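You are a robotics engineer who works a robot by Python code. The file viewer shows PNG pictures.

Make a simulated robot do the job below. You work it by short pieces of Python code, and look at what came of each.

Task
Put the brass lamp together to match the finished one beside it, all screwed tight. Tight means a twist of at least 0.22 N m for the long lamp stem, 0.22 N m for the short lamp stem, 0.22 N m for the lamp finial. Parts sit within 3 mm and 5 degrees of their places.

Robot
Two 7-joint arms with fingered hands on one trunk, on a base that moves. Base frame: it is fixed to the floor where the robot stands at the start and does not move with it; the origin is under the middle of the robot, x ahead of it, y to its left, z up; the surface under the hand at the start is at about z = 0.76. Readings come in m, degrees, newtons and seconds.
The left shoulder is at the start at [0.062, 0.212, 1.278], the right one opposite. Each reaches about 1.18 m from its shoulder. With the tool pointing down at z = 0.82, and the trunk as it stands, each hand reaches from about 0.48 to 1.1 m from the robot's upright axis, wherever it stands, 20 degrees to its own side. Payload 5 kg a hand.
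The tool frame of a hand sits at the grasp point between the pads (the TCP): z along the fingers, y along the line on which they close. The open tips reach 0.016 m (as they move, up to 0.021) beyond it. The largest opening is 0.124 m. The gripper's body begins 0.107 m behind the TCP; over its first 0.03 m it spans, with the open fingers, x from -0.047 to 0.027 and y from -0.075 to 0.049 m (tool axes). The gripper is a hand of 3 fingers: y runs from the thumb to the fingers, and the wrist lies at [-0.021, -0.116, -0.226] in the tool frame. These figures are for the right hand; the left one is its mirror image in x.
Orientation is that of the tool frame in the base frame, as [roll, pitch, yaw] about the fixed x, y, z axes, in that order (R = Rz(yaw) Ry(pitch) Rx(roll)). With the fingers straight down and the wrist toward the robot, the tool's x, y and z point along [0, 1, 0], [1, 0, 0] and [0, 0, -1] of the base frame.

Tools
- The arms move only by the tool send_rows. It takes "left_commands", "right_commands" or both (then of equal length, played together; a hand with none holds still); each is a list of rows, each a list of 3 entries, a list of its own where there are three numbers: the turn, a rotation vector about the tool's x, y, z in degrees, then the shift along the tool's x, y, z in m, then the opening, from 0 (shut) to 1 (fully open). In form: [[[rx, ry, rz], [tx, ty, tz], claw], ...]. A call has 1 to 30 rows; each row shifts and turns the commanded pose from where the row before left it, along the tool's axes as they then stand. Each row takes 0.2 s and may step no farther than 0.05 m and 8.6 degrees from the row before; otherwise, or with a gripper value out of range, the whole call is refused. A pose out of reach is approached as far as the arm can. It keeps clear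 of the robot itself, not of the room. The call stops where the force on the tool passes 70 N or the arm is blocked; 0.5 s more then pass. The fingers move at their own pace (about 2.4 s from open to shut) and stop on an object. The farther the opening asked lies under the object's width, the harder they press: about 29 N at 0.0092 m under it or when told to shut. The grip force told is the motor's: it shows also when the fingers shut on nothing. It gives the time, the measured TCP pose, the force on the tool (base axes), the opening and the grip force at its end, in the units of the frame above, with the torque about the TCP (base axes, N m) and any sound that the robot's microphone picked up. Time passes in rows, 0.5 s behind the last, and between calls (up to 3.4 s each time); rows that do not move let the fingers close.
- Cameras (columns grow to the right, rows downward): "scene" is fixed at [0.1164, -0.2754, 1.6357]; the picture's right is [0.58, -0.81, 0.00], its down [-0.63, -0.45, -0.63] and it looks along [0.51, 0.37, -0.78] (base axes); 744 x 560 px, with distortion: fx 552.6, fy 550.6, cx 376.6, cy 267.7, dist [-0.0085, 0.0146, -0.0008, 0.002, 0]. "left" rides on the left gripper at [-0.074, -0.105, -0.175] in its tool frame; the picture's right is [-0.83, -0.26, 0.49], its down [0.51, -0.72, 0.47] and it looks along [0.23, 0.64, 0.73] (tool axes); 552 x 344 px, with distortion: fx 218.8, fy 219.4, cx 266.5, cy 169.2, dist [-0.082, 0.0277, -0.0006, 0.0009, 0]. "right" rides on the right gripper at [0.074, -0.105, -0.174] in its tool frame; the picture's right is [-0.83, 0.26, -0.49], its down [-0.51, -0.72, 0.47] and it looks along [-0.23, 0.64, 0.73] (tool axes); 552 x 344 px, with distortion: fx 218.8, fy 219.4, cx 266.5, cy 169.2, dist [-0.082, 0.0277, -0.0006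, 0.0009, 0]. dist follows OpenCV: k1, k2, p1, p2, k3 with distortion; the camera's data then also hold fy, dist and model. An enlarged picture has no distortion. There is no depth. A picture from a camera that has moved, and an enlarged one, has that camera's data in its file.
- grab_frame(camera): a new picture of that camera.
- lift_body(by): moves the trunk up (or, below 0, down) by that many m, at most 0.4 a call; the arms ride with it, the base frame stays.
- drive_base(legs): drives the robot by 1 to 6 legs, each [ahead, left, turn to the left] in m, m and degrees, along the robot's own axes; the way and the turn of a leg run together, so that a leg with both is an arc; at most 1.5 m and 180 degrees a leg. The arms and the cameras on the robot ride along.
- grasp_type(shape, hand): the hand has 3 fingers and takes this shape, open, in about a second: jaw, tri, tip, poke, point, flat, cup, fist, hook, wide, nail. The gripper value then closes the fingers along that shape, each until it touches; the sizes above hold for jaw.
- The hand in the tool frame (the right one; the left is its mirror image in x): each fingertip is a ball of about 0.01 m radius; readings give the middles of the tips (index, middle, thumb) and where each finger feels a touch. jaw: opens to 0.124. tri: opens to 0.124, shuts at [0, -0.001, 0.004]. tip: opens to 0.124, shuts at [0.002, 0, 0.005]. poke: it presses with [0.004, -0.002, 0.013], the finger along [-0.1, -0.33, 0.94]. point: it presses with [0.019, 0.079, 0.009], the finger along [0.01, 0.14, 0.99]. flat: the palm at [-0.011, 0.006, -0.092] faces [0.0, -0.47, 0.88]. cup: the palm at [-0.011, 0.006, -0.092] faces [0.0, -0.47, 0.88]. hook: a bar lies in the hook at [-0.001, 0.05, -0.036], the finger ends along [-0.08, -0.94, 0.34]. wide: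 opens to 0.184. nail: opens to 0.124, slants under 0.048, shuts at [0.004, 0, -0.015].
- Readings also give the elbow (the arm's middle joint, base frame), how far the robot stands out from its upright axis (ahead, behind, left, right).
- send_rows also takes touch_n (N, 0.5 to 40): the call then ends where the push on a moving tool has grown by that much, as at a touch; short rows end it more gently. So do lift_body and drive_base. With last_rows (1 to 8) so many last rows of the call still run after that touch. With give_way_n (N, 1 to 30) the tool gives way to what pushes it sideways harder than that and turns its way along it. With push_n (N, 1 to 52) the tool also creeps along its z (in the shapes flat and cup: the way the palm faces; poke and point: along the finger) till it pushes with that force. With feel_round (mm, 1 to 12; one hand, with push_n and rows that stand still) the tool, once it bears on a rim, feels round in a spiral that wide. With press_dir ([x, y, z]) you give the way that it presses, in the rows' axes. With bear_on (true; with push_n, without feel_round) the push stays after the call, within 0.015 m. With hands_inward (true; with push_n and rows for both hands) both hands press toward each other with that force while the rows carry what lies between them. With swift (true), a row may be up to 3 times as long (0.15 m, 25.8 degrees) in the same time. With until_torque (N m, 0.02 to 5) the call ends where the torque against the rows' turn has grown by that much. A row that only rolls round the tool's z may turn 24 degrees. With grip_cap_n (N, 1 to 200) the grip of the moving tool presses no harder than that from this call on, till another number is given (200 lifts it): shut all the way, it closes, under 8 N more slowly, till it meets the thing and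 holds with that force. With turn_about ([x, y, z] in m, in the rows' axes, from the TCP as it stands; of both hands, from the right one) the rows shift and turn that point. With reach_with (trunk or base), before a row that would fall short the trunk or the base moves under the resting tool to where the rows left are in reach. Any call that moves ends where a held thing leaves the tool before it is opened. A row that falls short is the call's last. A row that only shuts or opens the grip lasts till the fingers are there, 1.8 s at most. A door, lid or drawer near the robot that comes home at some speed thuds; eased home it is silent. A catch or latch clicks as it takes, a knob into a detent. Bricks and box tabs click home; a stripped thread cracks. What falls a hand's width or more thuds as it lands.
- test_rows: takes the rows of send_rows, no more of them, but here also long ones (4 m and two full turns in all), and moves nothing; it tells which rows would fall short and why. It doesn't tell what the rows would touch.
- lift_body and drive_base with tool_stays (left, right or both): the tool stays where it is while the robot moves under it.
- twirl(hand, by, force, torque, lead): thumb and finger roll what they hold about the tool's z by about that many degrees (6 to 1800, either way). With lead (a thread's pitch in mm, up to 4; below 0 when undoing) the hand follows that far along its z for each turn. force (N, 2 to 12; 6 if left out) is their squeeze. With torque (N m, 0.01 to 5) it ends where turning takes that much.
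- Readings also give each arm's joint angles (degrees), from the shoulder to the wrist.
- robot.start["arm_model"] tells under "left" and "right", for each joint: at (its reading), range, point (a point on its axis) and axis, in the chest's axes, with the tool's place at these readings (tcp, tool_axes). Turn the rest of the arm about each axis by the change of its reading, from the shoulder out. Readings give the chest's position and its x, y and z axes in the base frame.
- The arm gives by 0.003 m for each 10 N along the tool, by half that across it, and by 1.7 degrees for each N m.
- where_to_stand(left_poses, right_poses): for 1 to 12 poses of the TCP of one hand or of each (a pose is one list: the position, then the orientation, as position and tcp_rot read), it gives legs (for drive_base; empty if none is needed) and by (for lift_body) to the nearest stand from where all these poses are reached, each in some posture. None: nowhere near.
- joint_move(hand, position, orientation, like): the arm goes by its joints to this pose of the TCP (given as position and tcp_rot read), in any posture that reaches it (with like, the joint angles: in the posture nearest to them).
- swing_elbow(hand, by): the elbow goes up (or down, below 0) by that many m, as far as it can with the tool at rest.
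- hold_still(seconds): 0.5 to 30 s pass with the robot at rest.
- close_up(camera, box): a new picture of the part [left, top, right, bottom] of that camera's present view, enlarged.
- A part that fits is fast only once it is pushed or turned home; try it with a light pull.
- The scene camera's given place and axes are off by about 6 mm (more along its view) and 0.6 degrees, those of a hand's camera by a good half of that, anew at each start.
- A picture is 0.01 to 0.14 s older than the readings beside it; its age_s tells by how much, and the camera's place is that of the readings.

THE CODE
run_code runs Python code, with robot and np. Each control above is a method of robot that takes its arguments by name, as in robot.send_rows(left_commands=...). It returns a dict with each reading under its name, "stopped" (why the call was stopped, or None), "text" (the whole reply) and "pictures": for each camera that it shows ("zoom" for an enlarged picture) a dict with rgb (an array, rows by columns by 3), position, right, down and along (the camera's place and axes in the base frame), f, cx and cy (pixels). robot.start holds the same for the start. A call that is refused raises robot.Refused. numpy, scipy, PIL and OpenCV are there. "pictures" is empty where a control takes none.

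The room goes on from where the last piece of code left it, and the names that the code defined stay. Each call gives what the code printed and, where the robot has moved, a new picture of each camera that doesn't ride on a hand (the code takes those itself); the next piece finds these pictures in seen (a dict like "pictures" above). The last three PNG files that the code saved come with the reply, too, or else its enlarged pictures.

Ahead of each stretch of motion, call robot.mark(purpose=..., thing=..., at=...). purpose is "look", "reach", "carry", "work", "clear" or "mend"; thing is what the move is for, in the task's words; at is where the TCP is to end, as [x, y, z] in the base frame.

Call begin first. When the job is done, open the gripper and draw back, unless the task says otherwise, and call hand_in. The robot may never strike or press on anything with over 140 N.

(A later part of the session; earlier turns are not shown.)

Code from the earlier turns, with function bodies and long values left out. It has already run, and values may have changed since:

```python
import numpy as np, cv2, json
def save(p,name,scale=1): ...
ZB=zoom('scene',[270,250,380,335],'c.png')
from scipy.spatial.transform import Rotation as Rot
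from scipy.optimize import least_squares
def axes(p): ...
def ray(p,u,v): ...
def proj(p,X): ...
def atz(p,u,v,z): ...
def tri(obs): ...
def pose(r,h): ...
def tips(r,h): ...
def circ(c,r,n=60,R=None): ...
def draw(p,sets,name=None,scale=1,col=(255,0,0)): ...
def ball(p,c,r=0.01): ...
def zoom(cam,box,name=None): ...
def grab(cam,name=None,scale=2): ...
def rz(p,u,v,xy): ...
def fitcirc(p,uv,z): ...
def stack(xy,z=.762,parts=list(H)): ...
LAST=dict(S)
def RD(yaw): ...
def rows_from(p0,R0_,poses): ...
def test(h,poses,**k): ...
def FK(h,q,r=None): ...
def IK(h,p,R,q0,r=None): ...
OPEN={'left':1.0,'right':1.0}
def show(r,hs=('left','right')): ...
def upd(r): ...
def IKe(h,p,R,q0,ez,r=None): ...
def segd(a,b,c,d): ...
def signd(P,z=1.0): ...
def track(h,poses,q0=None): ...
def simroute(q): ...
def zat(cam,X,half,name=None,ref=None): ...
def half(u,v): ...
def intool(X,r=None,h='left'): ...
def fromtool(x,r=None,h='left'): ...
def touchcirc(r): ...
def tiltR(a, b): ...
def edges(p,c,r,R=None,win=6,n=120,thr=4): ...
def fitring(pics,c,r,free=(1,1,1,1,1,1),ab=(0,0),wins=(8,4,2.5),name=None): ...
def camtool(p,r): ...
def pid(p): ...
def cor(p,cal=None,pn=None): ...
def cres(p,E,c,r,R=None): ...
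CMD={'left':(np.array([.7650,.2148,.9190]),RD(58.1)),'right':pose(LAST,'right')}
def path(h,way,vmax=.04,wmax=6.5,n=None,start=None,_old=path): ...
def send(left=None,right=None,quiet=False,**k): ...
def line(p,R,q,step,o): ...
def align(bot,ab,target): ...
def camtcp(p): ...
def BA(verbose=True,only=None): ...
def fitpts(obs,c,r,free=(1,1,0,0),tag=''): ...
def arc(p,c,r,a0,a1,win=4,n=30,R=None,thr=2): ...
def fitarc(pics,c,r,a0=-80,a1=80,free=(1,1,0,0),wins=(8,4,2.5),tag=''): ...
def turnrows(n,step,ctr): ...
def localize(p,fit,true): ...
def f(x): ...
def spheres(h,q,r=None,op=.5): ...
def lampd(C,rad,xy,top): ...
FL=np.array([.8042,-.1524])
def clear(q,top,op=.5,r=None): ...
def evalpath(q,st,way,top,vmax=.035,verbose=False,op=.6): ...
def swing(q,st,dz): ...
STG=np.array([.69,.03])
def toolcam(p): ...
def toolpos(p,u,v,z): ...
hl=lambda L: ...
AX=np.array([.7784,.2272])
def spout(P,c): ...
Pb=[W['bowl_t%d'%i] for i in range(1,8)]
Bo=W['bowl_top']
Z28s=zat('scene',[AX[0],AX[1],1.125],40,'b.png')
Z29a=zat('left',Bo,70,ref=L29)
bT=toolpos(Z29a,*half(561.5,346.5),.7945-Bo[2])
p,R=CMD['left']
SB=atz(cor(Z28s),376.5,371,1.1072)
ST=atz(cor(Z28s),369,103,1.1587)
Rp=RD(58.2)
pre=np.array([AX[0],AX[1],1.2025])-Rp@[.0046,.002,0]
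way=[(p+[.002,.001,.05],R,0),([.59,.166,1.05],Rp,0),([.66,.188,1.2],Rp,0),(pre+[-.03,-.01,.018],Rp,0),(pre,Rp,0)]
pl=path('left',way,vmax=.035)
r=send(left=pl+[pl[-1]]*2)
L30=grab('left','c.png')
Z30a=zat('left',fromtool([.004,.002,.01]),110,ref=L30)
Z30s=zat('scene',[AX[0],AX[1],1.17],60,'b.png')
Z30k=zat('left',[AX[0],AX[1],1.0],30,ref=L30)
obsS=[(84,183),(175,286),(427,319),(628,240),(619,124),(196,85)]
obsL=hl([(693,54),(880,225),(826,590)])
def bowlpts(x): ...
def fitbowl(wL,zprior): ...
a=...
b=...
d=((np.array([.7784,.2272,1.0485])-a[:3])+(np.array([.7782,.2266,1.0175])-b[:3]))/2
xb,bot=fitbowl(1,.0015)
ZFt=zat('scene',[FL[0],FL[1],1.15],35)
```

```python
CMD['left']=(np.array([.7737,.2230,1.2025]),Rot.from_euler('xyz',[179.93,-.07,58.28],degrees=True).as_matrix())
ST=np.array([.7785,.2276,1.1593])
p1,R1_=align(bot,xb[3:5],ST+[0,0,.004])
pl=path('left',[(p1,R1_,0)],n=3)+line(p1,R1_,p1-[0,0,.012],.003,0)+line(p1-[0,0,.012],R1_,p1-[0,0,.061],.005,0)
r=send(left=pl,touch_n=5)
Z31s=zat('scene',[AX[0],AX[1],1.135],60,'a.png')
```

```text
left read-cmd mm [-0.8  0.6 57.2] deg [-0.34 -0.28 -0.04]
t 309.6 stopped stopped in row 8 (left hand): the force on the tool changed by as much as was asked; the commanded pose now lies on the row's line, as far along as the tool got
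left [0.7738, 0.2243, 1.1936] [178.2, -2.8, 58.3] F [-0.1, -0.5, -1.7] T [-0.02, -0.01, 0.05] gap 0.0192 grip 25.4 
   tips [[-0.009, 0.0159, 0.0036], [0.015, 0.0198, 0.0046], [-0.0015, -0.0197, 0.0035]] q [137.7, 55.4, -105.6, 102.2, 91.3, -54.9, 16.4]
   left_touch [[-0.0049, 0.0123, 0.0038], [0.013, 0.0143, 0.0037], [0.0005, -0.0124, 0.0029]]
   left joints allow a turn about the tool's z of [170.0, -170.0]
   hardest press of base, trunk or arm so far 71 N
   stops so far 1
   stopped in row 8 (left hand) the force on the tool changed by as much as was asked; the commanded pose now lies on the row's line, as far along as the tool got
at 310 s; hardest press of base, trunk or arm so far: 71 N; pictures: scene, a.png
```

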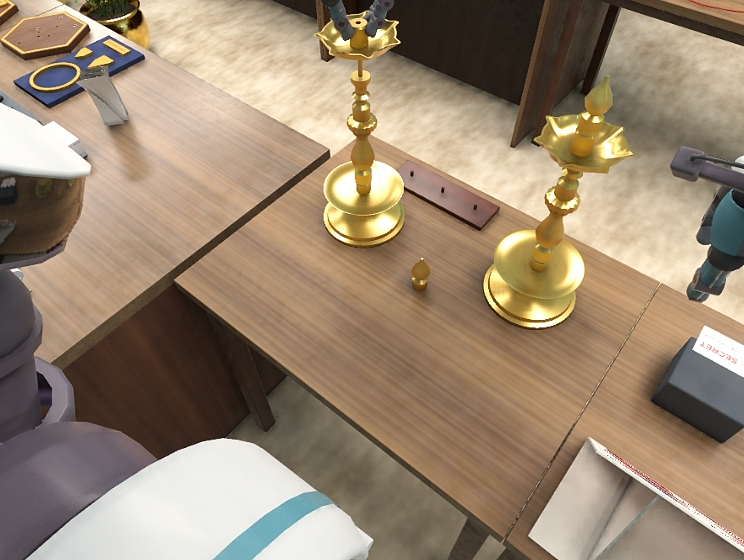

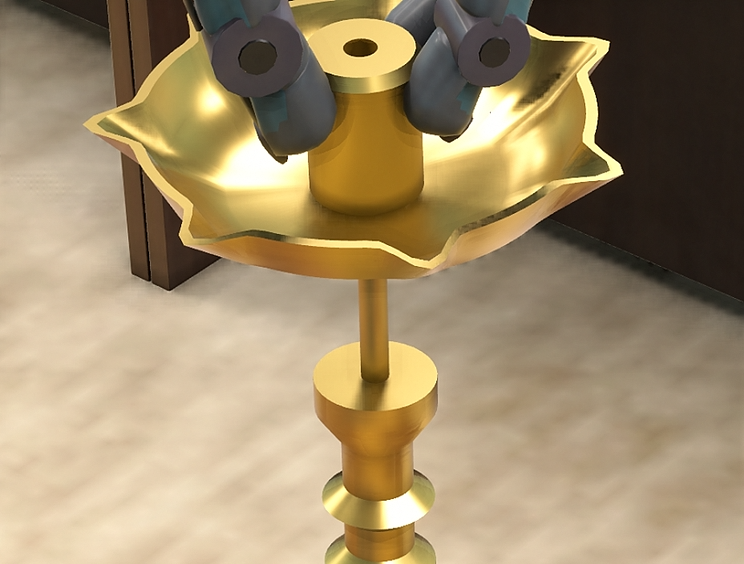

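```python
L31=grab('left'); Z31a=zat('left',fromtool([.004,.002,.01]),110,ref=L31); save(Z31a,'a.png',2); print(camtcp(L31))
Z31k=zat('left',[AX[0],AX[1],1.0],30,ref=L31); draw(cor(Z31k),[circ([.7784,.2266,1.0175],.0271),circ([.7784,.2272,1.0485],.016)],'b.png',2)
Z31t=zat('scene',[AX[0],AX[1],1.175],48); save(Z31t,'c.png',1.5)
print(atz(cor(Z31s),360.5,47,1.1999),atz(cor(Z31s),376,377,1.1072))
```

```text
[0.7737 0.2251 1.1948]
[0.7777 0.2289 1.1999] [0.7779 0.2268 1.1072]
at 310 s; hardest press of base, trunk or arm so far: 71 N; pictures: a.png, b.png, c.png
```

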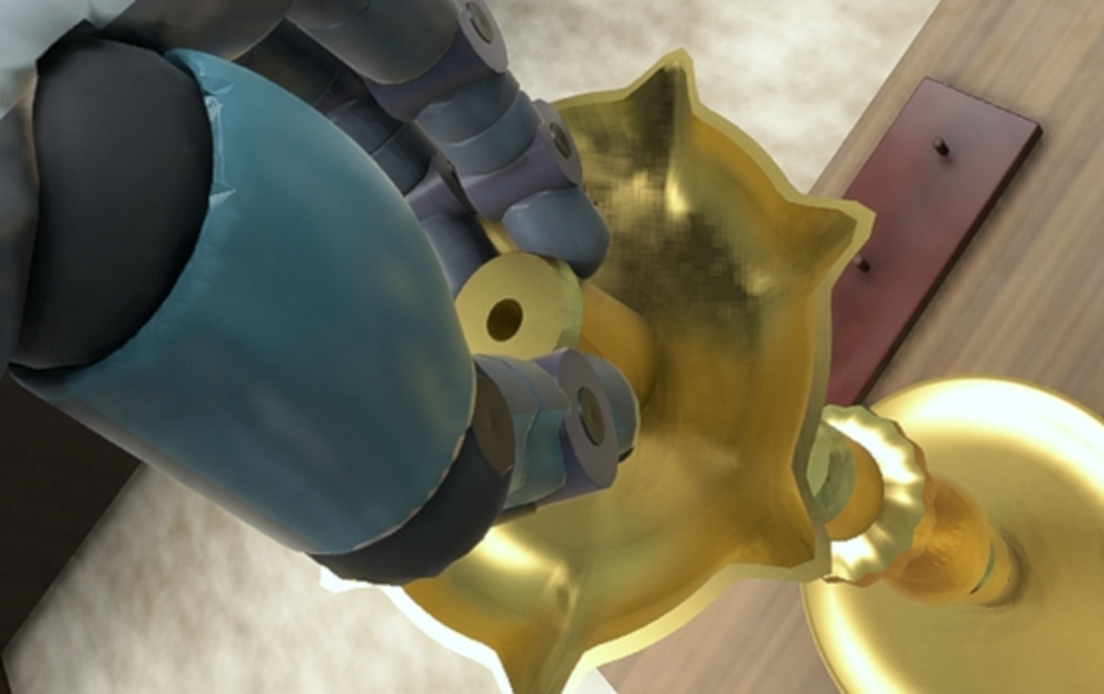

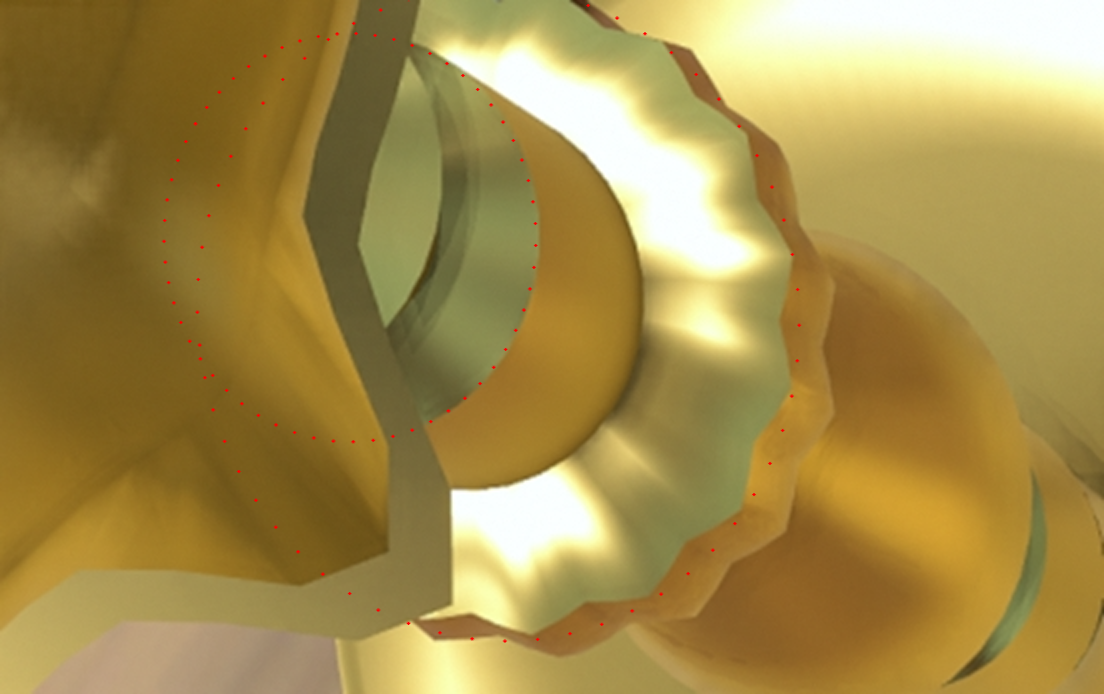

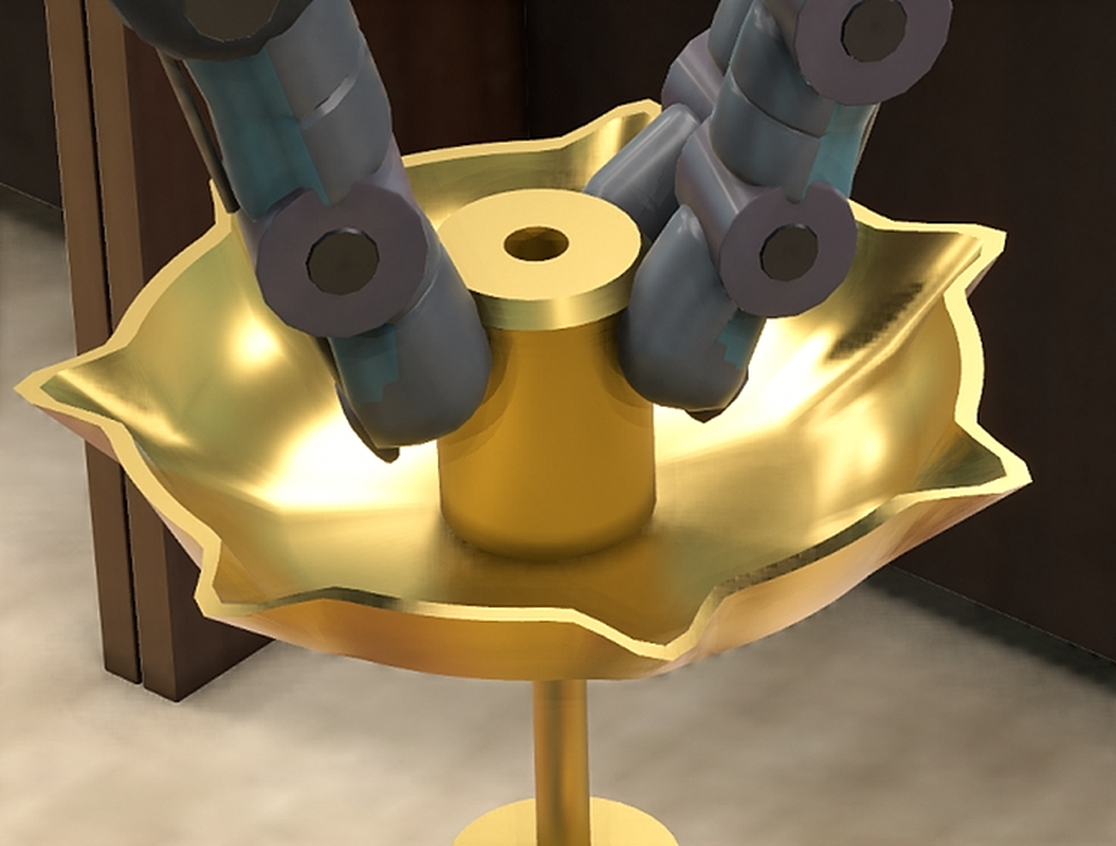

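```python
t15=lambda L:[((u+.5)/1.5-.5,(v+.5)/1.5-.5) for u,v in L]
a=fitpts([(Z31k,hl([(420,48),(490,97),(525,160),(539,225),(528,295),(495,360),(435,418)]))],[.7784,.2272,1.0485],.016,tag='shoulder')
b=fitpts([(Z31k,hl([(665,43),(746,134),(791,257),(790,387),(743,510),(652,591),(537,634)]))],[.7784,.2266,1.0175],.0271,tag='knob')
d=((np.array([.7784,.2272,1.0485])-a[:3])+(np.array([.7782,.2266,1.0175])-b[:3]))/2; localize(Z31a,[0,0,0],d)
def fitbowl2(views,z0,zprior):
    def f(x):
        P=bowlpts(x); r=[]
        for p_,obs,hole in views:
            for uv in obs:
                o,d=ray(cor(p_),*uv); e=np.cross(P-o,d); r.append(e[np.linalg.norm(e,axis=1).argmin()]*1000)
            o,d=ray(cor(p_),*hole); r.append(np.cross(x[:3]-o,d)*4000)
        r.append([(x[2]-z0)/zprior]); return np.concatenate(r)
    o=least_squares(f,np.r_[.778,.227,z0,0,0,22],x_scale=[1e-3]*3+[1e-2]*2+[1],loss='soft_l1',f_scale=.7); x=o.x
    bot=x[:3]-tiltR(x[3],x[4])[:,2]*.0406; print(x[:3],np.degrees(x[3:5]),x[5],'rms',o.fun.std().round(2),'bottom',bot); return x,bot
vS=(Z31t,t15([(14,388),(196,597),(672,660),(1031,480),(1005,232),(650,99),(210,178)]),t15([(536,244)])[0]); vL=(Z31a,hl([(682,47),(876,215),(830,575)]),half(505,320))
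fitbowl2([vS],1.1999,.0001); xb,bot=fitbowl2([vS,vL],1.1999,.003)
print('stud lateral', [atz(cor(Z31t),*t15([(u,v)])[0],z) for u,v,z in((560.5,700,1.137),(563,830,1.112))])
print('hub foot',fitarc([Z31t],[.778,.2285,1.1665],.0155,-80,80,free=(1,1,0,1),wins=(10,5,3)), 'on table',fitarc([ZB],[Bo[0],Bo[1],.768],.0155,-80,80,free=(0,0,1,1),wins=(10,5,3)))
rgt=np.array([.583,-.812,0]); print('lateral off',(bot-ST)@rgt,'along',(bot-ST)@np.array([.812,.583,0]))
```

```text
shoulder [0.7784 0.2269 1.0485 0.016 ] rms 0.14 7
knob [0.7787 0.2263 1.0175 0.0271] rms 0.12 7
shift mm [-0.2  0.3  0. ]
[0.7775 0.2289 1.1999] [-1.4144  0.2464] 24.589295030824708 rms 0.65 bottom [0.7785 0.2288 1.1593]
[0.7778 0.2293 1.1996] [-1.5308  0.3738] 24.47043717282222 rms 0.56 bottom [0.7789 0.229  1.1591]
stud lateral [array([0.7731, 0.2233, 1.137 ]), array([0.7787, 0.2278, 1.112 ])]
 [0.7763 0.2269 1.1665 0.0148] med 0.38 23
 [0.555  0.1559 0.7646 0.0151] med 0.09 25
hub foot [0.7763 0.2269 1.1665 0.0148] on table [0.555  0.1559 0.7646 0.0151]
lateral off -0.0009170992816022615 along 0.0011581748570973916
at 310 s; hardest press of base, trunk or arm so far: 71 N; pictures: none, as the robot has not moved
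```

```python
CMD['left']=(np.array([p1[0],p1[1],1.1938]),R1_); p,R=CMD['left']
p2,R2_=align(bot,xb[3:5]*.6,[ST[0],ST[1]-.0001,bot[2]+.001])
pl=[(p+[0,0,.0012],R,0),(p2,R2_,0),(p2,R2_,0)]+line(p2,R2_,p2-[0,0,.009],.002,0)+line(p2-[0,0,.009],R2_,p2-[0,0,.058],.005,0)
r=send(left=pl,touch_n=5)
Z32s=zat('scene',[AX[0],AX[1],1.135],60,'a.png')
```

```text
left read-cmd mm [-0.6  0.6  6.5] deg [ 0.04 -0.04 -0.17]
t 313.7 stopped stopped in row 18 (left hand): the force on the tool changed by as much as was asked; the commanded pose now lies on the row's line, as far along as the tool got
left [0.7742, 0.2226, 1.1433] [179.5, -2.7, 58.1] F [-0.6, -0.1, -0.7] T [0.01, 0.08, 0.0] gap 0.0192 grip 25.7 
   tips [[-0.009, 0.0159, 0.0036], [0.015, 0.0198, 0.0046], [-0.0008, -0.0198, 0.0035]] q [135.8, 55.2, -107.9, 103.1, 88.7, -52.1, 17.8]
   left_touch [[-0.0053, 0.01, 0.0043], [0.0122, 0.013, 0.0041], [0.0004, -0.0129, 0.0032]]
   left joints allow a turn about the tool's z of [170.0, -160.0]
   hardest press of base, trunk or arm so far 71 N
   stops so far 1
   stopped in row 18 (left hand) the force on the tool changed by as much as was asked; the commanded pose now lies on the row's line, as far along as the tool got
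at 314 s; hardest press of base, trunk or arm so far: 71 N; pictures: scene, a.png
```

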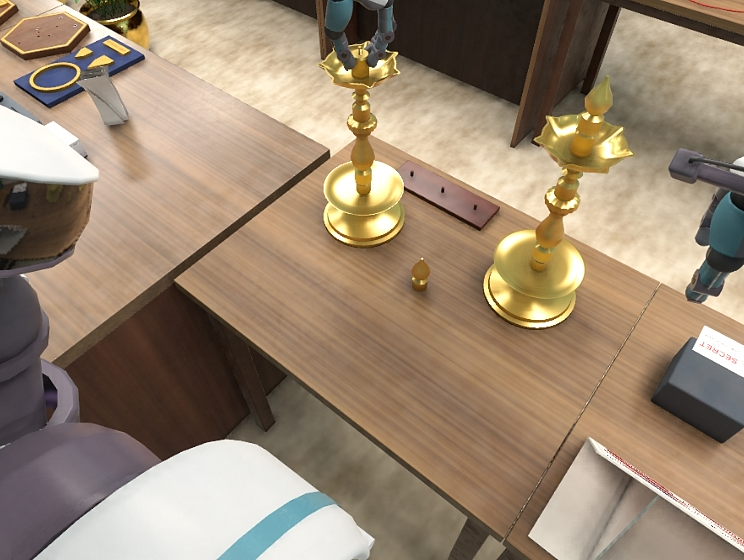

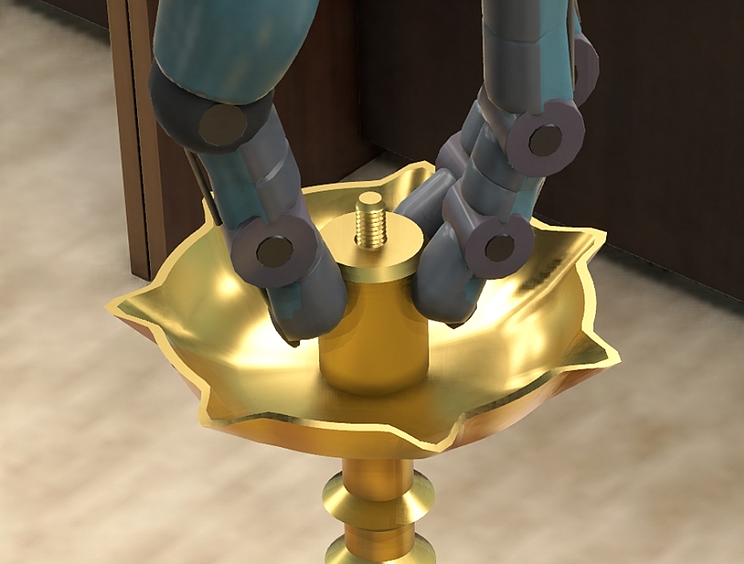

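```python
vS=(Z32s,[(104,306),(200,421),(441,452),(621,362),(606,232),(426,161),(204,195)],(372,236))
xb2,bot2=fitbowl2([vS],1.1482,.0003)
hb=fitarc([Z32s],[.7785,.2275,1.145],.0162,-50,50,free=(0,0,1,0),wins=(5,3),tag='hub lip (model 1.1455)')
Z32f=zat('scene',[STG[0],STG[1],.80],40); Ft=atz(cor(Z32f),400.5,139,.7606+.0855); print('finial tip',Ft)
fsh=fitarc([Z32f],[Ft[0],Ft[1],.7606+.024],.015,-80,80,free=(0,0,1,1),wins=(8,4,2.5),tag='finial shoulder')
fb=fitarc([Z32f],[Ft[0],Ft[1],.7606],.015,-70,70,free=(1,1,0,0),wins=(8,4,2.5),tag='finial foot')
Rq=RD(62); pre=np.array([Ft[0],Ft[1],.885])-Rq@[-.0015,0,0]
CMD['left']=(np.array([p2[0],p2[1],1.1433]),R2_); p,R=CMD['left']
way=[(p+[0,0,.04],R,.42),([.72,.16,1.2],RD(60),.7),([.665,.06,1.09],Rq,1),([pre[0]-.006,pre[1],.95],Rq,1),(pre,Rq,1)]
q,st=evalpath(np.array(LAST['left_joint angles']),CMD['left'],way,1.16,op=1,verbose=True)
evalpath(q,st,[(pre-[0,0,.073],Rq,.4)],1.16)
```

```text
[0.7786 0.2276 1.1482] [ 0.3145 -0.0624] 24.965995826735547 rms 0.42 bottom [0.7784 0.2276 1.1076]
hub lip (model 1.1455) [0.7785 0.2275 1.1447 0.0162] med 0.1 23
finial tip [0.6912 0.0277 0.8461]
finial shoulder [0.6912 0.0277 0.7856 0.015 ] med 0.01 30
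finial foot [0.6927 0.0284 0.7606 0.015 ] med 0.04 27
[0.775 0.222 1.154] [ 136.   55. -107.  103.   90.  -53.   17.] [0.35 0.58 1.38] 0.051 18 0.242 22 1.257
[0.775 0.222 1.177] [ 138.   55. -107.  102.   91.  -55.   17.] [0.35 0.58 1.39] 0.072 18 0.248 22 1.26
[0.758 0.205 1.194] [ 139.   54. -106.  104.   92.  -56.   20.] [0.34 0.58 1.4 ] 0.09 18 0.237 22 1.264
[0.736 0.18  1.199] [ 140.   54. -106.  108.   91.  -57.   25.] [0.34 0.58 1.41] 0.103 18 0.215 23 1.267
[0.716 0.154 1.199] [ 141.   53. -106.  111.   89.  -57.   31.] [0.35 0.57 1.41] 0.119 18 0.191 23 1.27
[0.699 0.128 1.186] [ 141.   52. -106.  114.   86.  -57.   37.] [0.35 0.57 1.41] 0.115 18 0.166 23 1.271
[0.685 0.106 1.165] [ 140.   50. -107.  117.   82.  -56.   42.] [0.36 0.56 1.41] 0.106 18 0.141 22 1.271
[0.674 0.087 1.14 ] [ 138.   49. -108.  119.   78.  -56.   48.] [0.38 0.55 1.41] 0.101 18 0.116 22 1.268
[0.667 0.07  1.112] [ 136.   47. -109.  120.   73.  -55.   53.] [0.39 0.54 1.4 ] 0.098 18 0.096 22 1.265
[0.665 0.057 1.081] [ 134.   46. -110.  121.   69.  -54.   57.] [0.4  0.53 1.39] 0.099 18 0.083 22 1.239
[0.669 0.046 1.049] [ 131.   44. -110.  120.   64.  -53.   59.] [0.42 0.52 1.37] 0.099 17 0.08 22 1.207
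[0.675 0.037 1.017] [ 128.   43. -111.  119.   61.  -52.   61.] [0.43 0.51 1.36] 0.1 17 0.089 22 1.175
[0.681 0.032 0.985] [ 125.   41. -112.  117.   57.  -51.   63.] [0.44 0.5  1.34] 0.097 15 0.099 22 1.142
[0.686 0.029 0.952] [ 122.   40. -113.  116.   53.  -50.   64.] [0.45 0.5  1.32] 0.09 0 0.096 22 1.109
[0.689 0.029 0.918] [ 119.   40. -114.  114.   50.  -49.   66.] [0.45 0.49 1.3 ] 0.076 3 0.08 23 1.076
[0.691 0.029 0.896] [ 117.   39. -114.  113.   47.  -48.   66.] [0.45 0.49 1.28] 0.068 3 0.066 23 1.054
[0.692 0.029 0.885] [ 116.   39. -114.  112.   46.  -47.   67.] [0.46 0.49 1.28] 0.065 3 0.061 23 1.043
  own 0.051 18 other 0.061 23 low 1.043 err 0.0 q [ 116.   39. -114.  112.   46.  -47.   67.] elbow [0.46 0.49 1.28]
  own 0.063 3 other 0.056 22 low 0.97 err 0.0 q [ 109.   37. -115.  108.   39.  -45.   70.] elbow [0.46 0.48 1.23]
at 314 s; hardest press of base, trunk or arm so far: 71 N; pictures: 310_zoom.png
```

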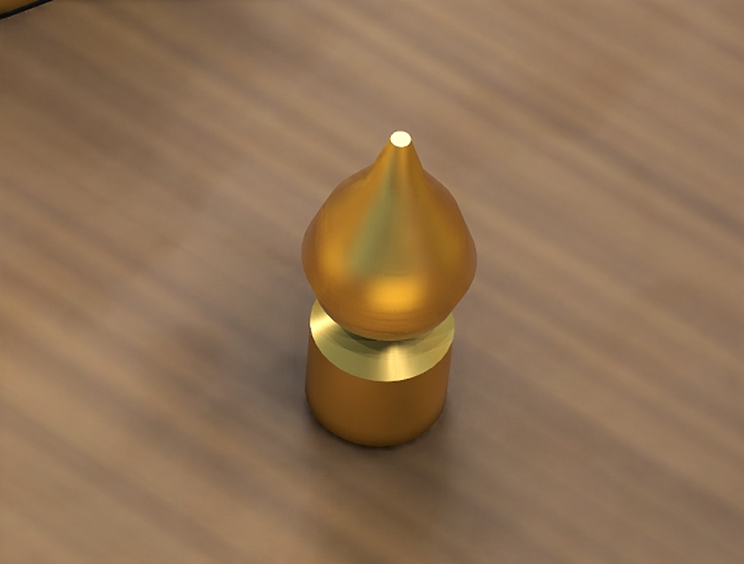

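```python
robot.mark(purpose='clear',thing='lamp oil bowl',at=[float(p[0]),float(p[1]),1.185])
r=send(left=[(p,R,.4)],quiet=True)
Rq=RD(68); pre=np.array([Ft[0],Ft[1],.885])-Rq@[-.0015,0,0]
way=[(p+[0,0,.045],R,.42),([.72,.16,1.205],RD(61),.7),([.665,.06,1.09],RD(66),1),([pre[0]-.006,pre[1],.95],Rq,1),(pre,Rq,1)]
evalpath(np.array(LAST['left_joint angles']),CMD['left'],way,1.16,op=1)
robot.mark(purpose='reach',thing='lamp finial',at=[float(pre[0]),float(pre[1]),.811])
r=send(left=path('left',way,vmax=.038),quiet=True)
r=upd(robot.grasp_type(shape='tip',hand='left')); show(r,['left']); OPEN['left']=1.0; print(r['left_elbow'],clear(r['left_joint angles'],1.16))
L33=grab('left'); Z33a=zat('left',Ft-[0,0,.035],46,ref=L33); draw(cor(Z33a),[Ft,circ(fsh[:3],.015)],'a.png',2); print(camtcp(L33),CMD['left'][0])
Z33s=zat('scene',[AX[0],AX[1],1.15],45,'b.png')
```

```text
left read-cmd mm [-0.6  0.3 -0.4] deg [-0.02 -0.12 -0.18]
  own 0.051 18 other 0.066 23 low 1.043 err 0.0 q [ 116.   38. -115.  113.   44.  -51.   74.] elbow [0.46 0.48 1.28]
left read-cmd mm [0.4 2.3 0.9] deg [ 0.13  0.05 -0.3 ]
t 320.1 stopped None
left [0.6922, 0.0316, 0.886] [180.0, -0.2, 67.9] F [-1.0, -0.3, -0.1] T [-0.02, 0.02, -0.02] gap 0.1158 grip 0.0 
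   tips [[-0.0002, 0.0688, 0.0037], [0.013, -0.0044, -0.0541], [0.0003, -0.0727, 0.0012]] q [116.8, 38.1, -114.9, 113.2, 43.9, -51.0, 74.2]
   hardest press of base, trunk or arm so far 71 N
   stops so far 1
[0.4596, 0.4807, 1.28] (np.float64(0.07), 3, np.float64(0.087), 23, np.float64(1.044))
[0.6929 0.0319 0.8857] [0.6918 0.0291 0.885 ]
at 323 s; hardest press of base, trunk or arm so far: 71 N; pictures: scene, a.png, b.png
```

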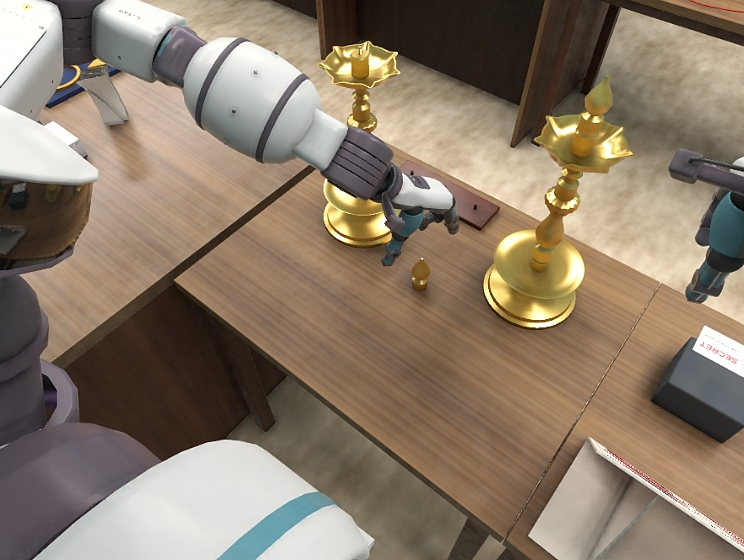

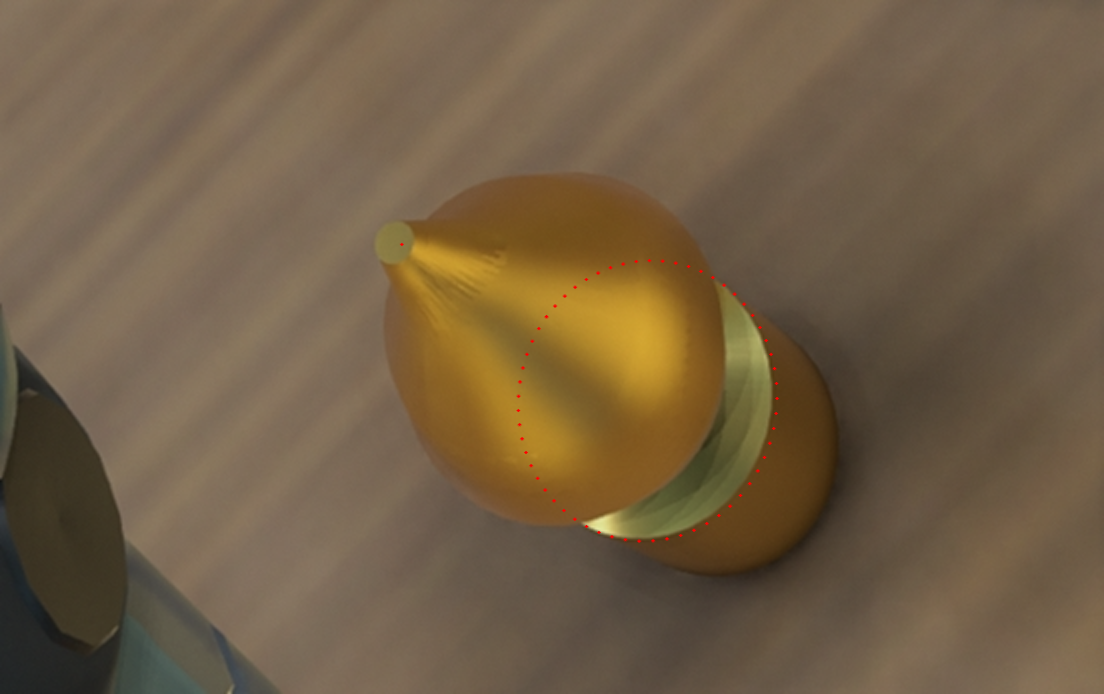

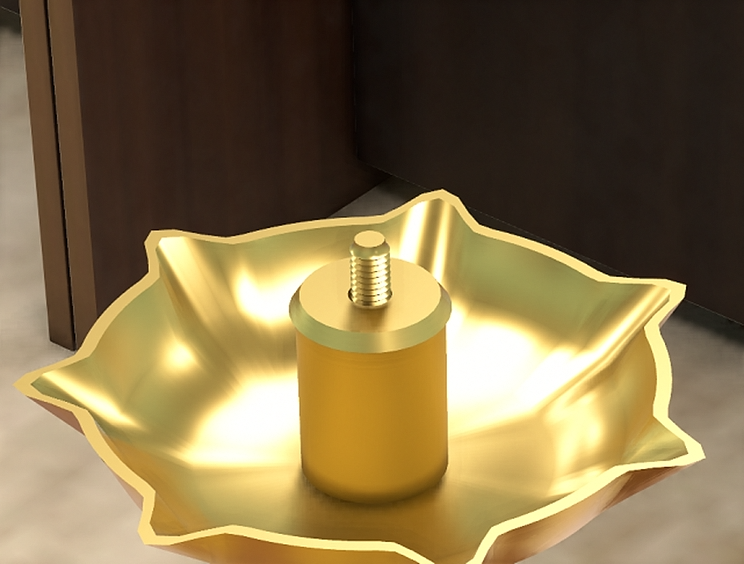

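```python
fT=toolpos(Z33a,*half(394,242.5),.8858-Ft[2]); print(fT)
Rnow=Rot.from_euler('xyz',[180,-.1,67.85],degrees=True).as_matrix(); t=Ft-Rnow@fT; print(t)
CMD['left']=(t,Rnow); Rq=RD(67.85)
g=np.array([Ft[0],Ft[1],.8120])-Rq@[-.0013,-.0008,0]
pl=[(a,b,.39) for a,b,c in path('left',[(g,Rq,.39)],n=8)]
r=send(left=pl)
L34=grab('left'); Z34a=zat('left',Ft-[0,0,.035],46,ref=L34); save(Z34a,'a.png',2); print(camtcp(L34))
sh_=fitarc([Z34a],fsh[:3],.015,-60,60,wins=(14,6,3),tag='shoulder'); 
cam=cor(Z34a); tc=toolcam(Z34a); X=np.array(tc['position'])+np.array([tc['right'],tc['down'],tc['along']]).T@(np.array([cam['right'],cam['down'],cam['along']])@(sh_[:3]-cam['position'])); print('in tool',X)
```

```text
[-0.0039  0.0005  0.0397]
[0.6922 0.0315 0.8858]
left read-cmd mm [-0.4 -0.5 -2.5] deg [ 0.19 -0.08  0.05]
t 326.6 stopped None
left [0.692, 0.0281, 0.8095] [180.0, -0.2, 67.9] F [0.1, 0.2, 0.4] T [0.0, 0.0, 0.03] gap 0.0472 grip 0.0 
   tips [[0.0005, 0.0323, 0.0047], [0.0125, -0.0042, -0.057], [0.0002, -0.033, 0.0032]] q [109.7, 36.1, -115.9, 108.8, 36.1, -48.8, 77.4]
   left joints allow a turn about the tool's z of [40.0, -120.0]
   hardest press of base, trunk or arm so far 71 N
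   stops so far 1
[0.6911 0.0292 0.8106]
shoulder [0.6903 0.029  0.7856 0.015 ] med 0.01 26
in tool [-0.0006 -0.0006  0.025 ]
at 327 s; hardest press of base, trunk or arm so far: 71 N; pictures: scene, a.png
```

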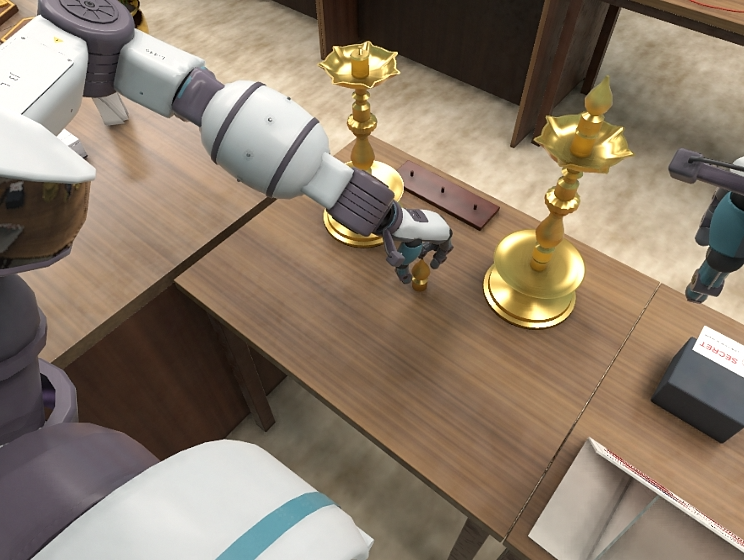

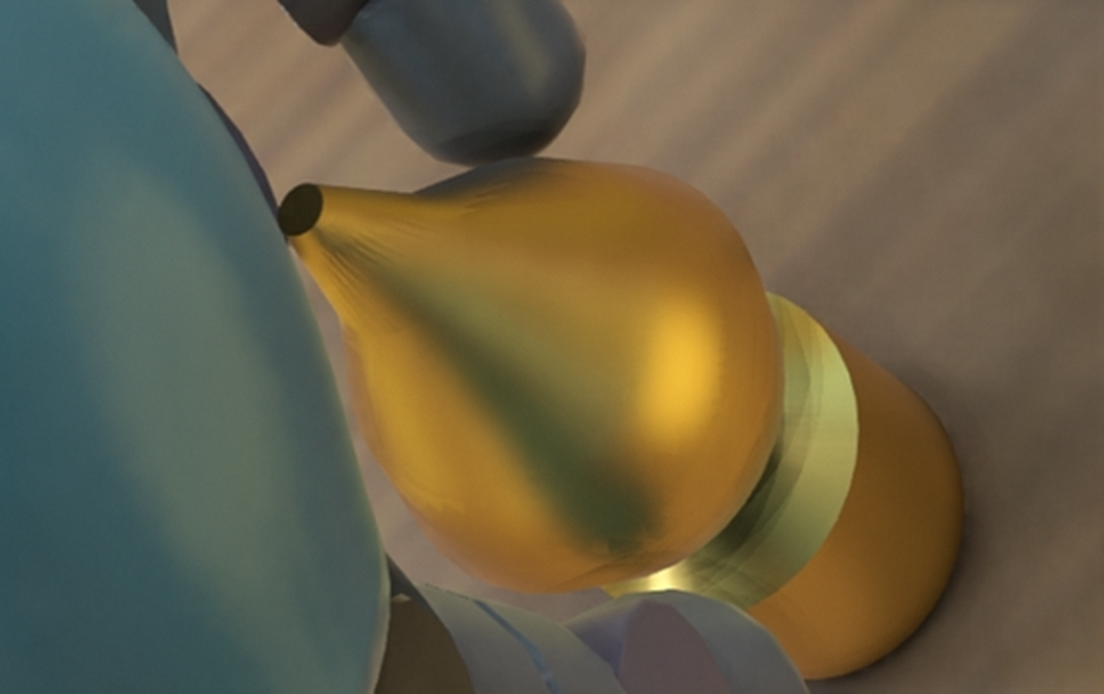

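```python
CMD['left']=(np.array([.6916,.0286,.8104]),Rot.from_euler('xyz',[180,-.15,67.9],degrees=True).as_matrix()); p,R=CMD['left']
p=p+[0,0,.001]+R@[.0004,0,0]
r=send(left=[(p,R,.39),(p,R,0),(p,R,0),(p,R,0)],grip_cap_n=18)
assert r['left_touch'][0] is not None and r['left_touch'][2] is not None and r['left_finger_gap']>.025
Rp=RD(62); ST=atz(cor(Z33s),370,238.5,1.1593); print(ST)
pre=np.array([ST[0],ST[1],1.2235])-Rp@[-.001,-.0008,0]
way=[(p+[-.001,.001,.05],R,0),([.668,.06,1.07],RD(66),0),([.70,.135,1.215],RD(63),0),(pre+[-.018,-.022,.014],Rp,0),(pre,Rp,0)]
evalpath(np.array(LAST['left_joint angles']),CMD['left'],way,1.16,op=.3)
pl=path('left',way,vmax=.035); print(len(pl),test('left',pl)['text'].split('\n')[0], min(lampd(np.array([a[0]+[0,0,-.035]]),.022,AX,1.15)[0] for a in pl))
robot.mark(purpose='carry',thing='lamp finial',at=[float(pre[0]),float(pre[1]),1.204])
r=send(left=pl+[pl[-1]]*2); print(r['left_elbow'])
L35=grab('left'); Z35a=zat('left',[AX[0],AX[1],1.19],56,ref=L35); save(Z35a,'a.png',2); print(camtcp(L35))
Z35s=zat('scene',[AX[0],AX[1],1.19],48); save(Z35s,'b.png',1.5)
```

```text
left read-cmd mm [ 1.3 -1.1 -0.9] deg [0.08 0.07 0.  ]
t 328.9 stopped None
left [0.6931, 0.0279, 0.8105] [-179.9, -0.2, 67.9] F [0.6, -0.4, 0.2] T [-0.01, 0.02, 0.01] gap 0.0324 grip 18.1 
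   tips [[-0.0018, 0.0231, 0.0043], [0.0129, -0.0047, -0.0682], [-0.0003, -0.0268, 0.0027]] q [109.8, 36.1, -115.9, 108.8, 36.3, -48.8, 77.3]
   left_mean force [-0.34, 0.31, -0.18]
   left_touch [[-0.0021, 0.017, 0.0041], None, [-0.0003, -0.019, 0.0039]]
   right_mean force [0.3, -0.2, 0.29]
   left joints allow a turn about the tool's z of [40.0, -120.0]
   hardest press of base, trunk or arm so far 71 N
   stops so far 1
[0.7787 0.2277 1.1593]
  own 0.067 4 other 0.074 22 low 0.98 err 0.0 q [ 139.   54. -103.   99.   95.  -60.   18.] elbow [0.35 0.58 1.4 ]
19 every row is in reach 0.016500000000000202
left read-cmd mm [ 0.6  0.8 -3.2] deg [-0.14 -0.04 -0.1 ]
t 333.2 stopped None
left [0.7805, 0.229, 1.2203] [179.9, 0.1, 61.9] F [-1.0, 0.2, -2.2] T [0.02, 0.03, 0.01] gap 0.0294 grip 18.3 
   tips [[-0.0018, 0.0231, 0.0043], [0.0132, -0.0035, -0.0705], [-0.0016, -0.0264, 0.0045]] q [139.0, 54.1, -104.4, 98.6, 95.0, -58.5, 17.7]
   left_mean force [0.51, 0.37, -2.31]
   left_touch [[-0.0037, 0.0179, 0.0033], None, [-0.0001, -0.0186, 0.0049]]
   right_mean force [0.11, 0.37, -0.19]
   left joints allow a turn about the tool's z of [160.0, -170.0]
   hardest press of base, trunk or arm so far 71 N
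   stops so far 1
[0.3422, 0.5807, 1.4044]
[0.7811 0.2297 1.2208]
at 333 s; hardest press of base, trunk or arm so far: 71 N; pictures: scene, a.png, b.png
```

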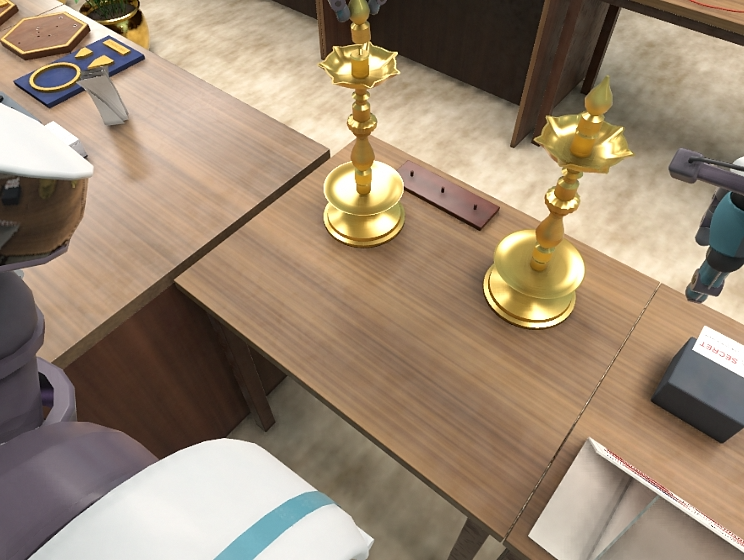

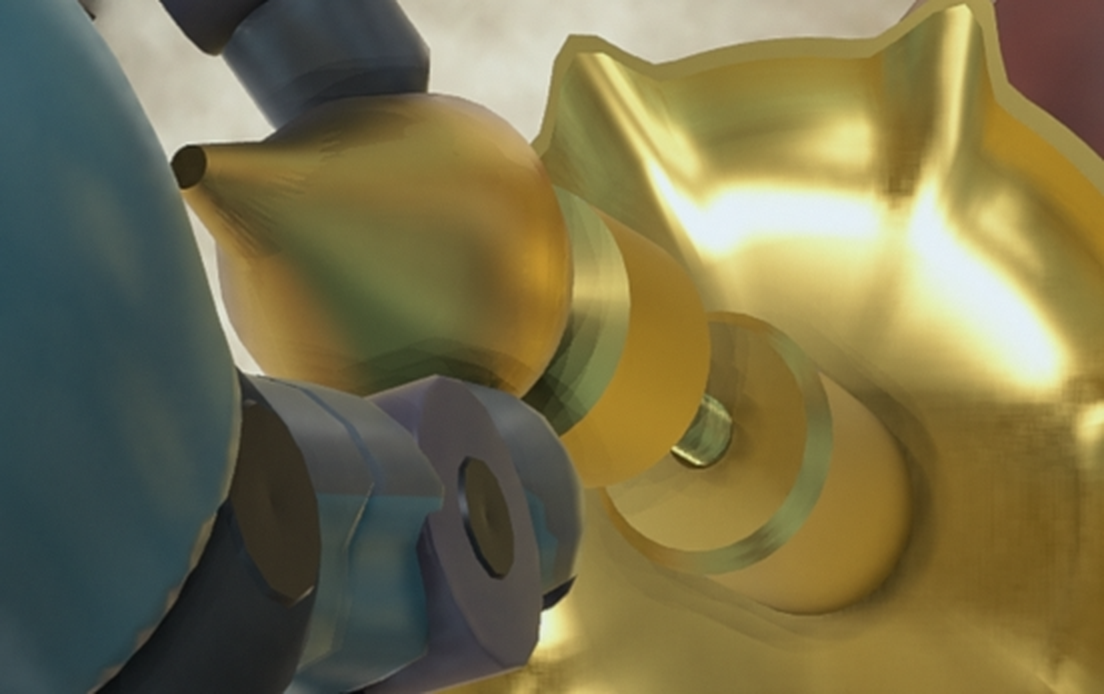

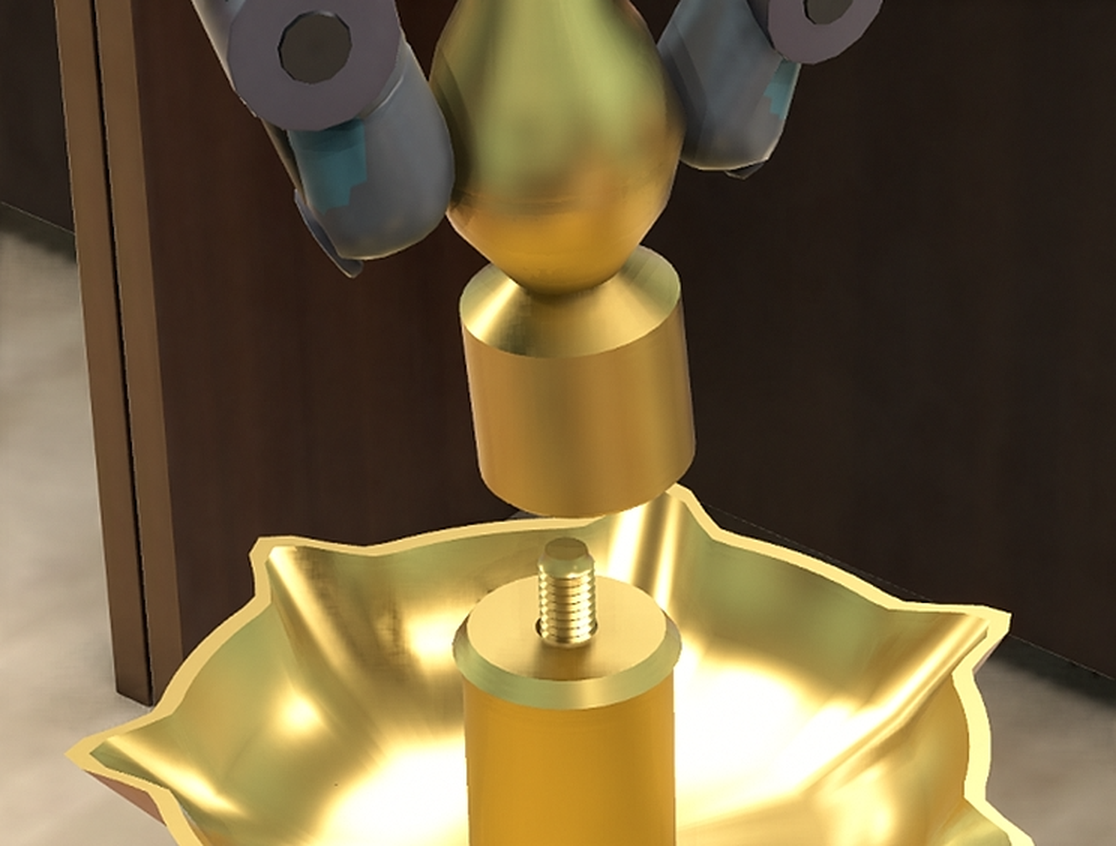

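```python
hS=fitpts([(Z35s,t15([(467,622),(480,595),(520,578),(610,579),(650,597),(666,622),(655,650),(620,671),(567,680),(515,672),(480,651)]))],[.7785,.2275,1.1478],.014,free=(1,1,0,1),tag='hub top scene')
hL=fitpts([(Z35a,hl([(760,328),(790,362),(806,420),(797,475),(765,523),(725,546),(685,551),(640,535),(612,503)]))],hS[:3],hS[3],free=(1,1,0,0),tag='hub top left')
localize(Z35a,hL,hS[:3])
ShS=np.array(t15([(460,308),(475,336),(510,353),(555,358),(610,350),(655,329),(680,298),(672,265),(648,246),(475,277)])); BoS=np.array(t15([(484,480),(510,502),(550,513),(590,515),(635,507),(672,488),(692,462)]))
ShL=np.array(hl([(560,188),(598,212),(622,252),(631,305),(622,355),(598,402),(565,434)])); BoL=np.array(hl([(680,265),(703,305),(711,350),(703,397),(683,438),(650,469),(610,486),(585,487)]))
def ff(x):
    Rt=tiltR(x[3],x[4]); n=Rt[:,2]; b=x[:3]
    o,d=ray(cor(Z35a),*half(189,167))
    return np.concatenate([cres(Z35s,ShS,b+n*x[5],x[6],Rt),cres(Z35s,BoS,b,x[6],Rt),cres(Z35a,ShL,b+n*x[5],x[6],Rt),cres(Z35a,BoL,b,x[6],Rt),np.cross(b+n*.0855-o,d)*2000,[(x[5]-.0245)/.001]])
o=least_squares(ff,[.78,.226,1.17,0,0,.0245,.015],x_scale=[1e-3]*3+[1e-2]*2+[1e-3]*2,loss='soft_l1',f_scale=.3); xf=o.x
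print(xf,np.degrees(xf[3:5]),o.fun.std(),o.fun.round(1)); print('stud',atz(cor(Z35s),*t15([(566.5,548)])[0],1.1593))
Rt=tiltR(xf[3],xf[4]); cs_=[circ(xf[:3],xf[6],40,Rt),circ(xf[:3]+Rt[:,2]*xf[5],xf[6],40,Rt),xf[:3]+Rt[:,2]*.0855,circ(hS[:3],hS[3],40)]
draw(cor(Z35a),cs_,'a.png',2); draw(cor(Z35s),cs_,'b.png',1.5)
```

```text
hub top scene [0.7784 0.228  1.1478 0.014 ] rms 0.28 11
hub top left [0.7785 0.2273 1.1478 0.014 ] rms 0.3 9
shift mm [-0.1  0.7  0. ]
[ 0.7839  0.2275  1.1708 -0.0869  0.0457  0.0234  0.015 ] [-4.9801  2.6176] 0.2712795623181431 [-0.  -0.  -0.1 -0.1  0.1  0.3  0.3 -0.1  0.  -0.3  0.1 -0.4 -0.7 -0.4  0.1  0.2 -0.1 -0.2  0.1  0.  -0.1 -0.1 -0.   0.  -0.1 -0.   0.1  0.1  0.3
  0.3  0.3  0.1  0.   0.2  0.1 -1.1]
stud [0.7788 0.2279 1.1593]
at 333 s; hardest press of base, trunk or arm so far: 71 N; pictures: a.png, b.png
```

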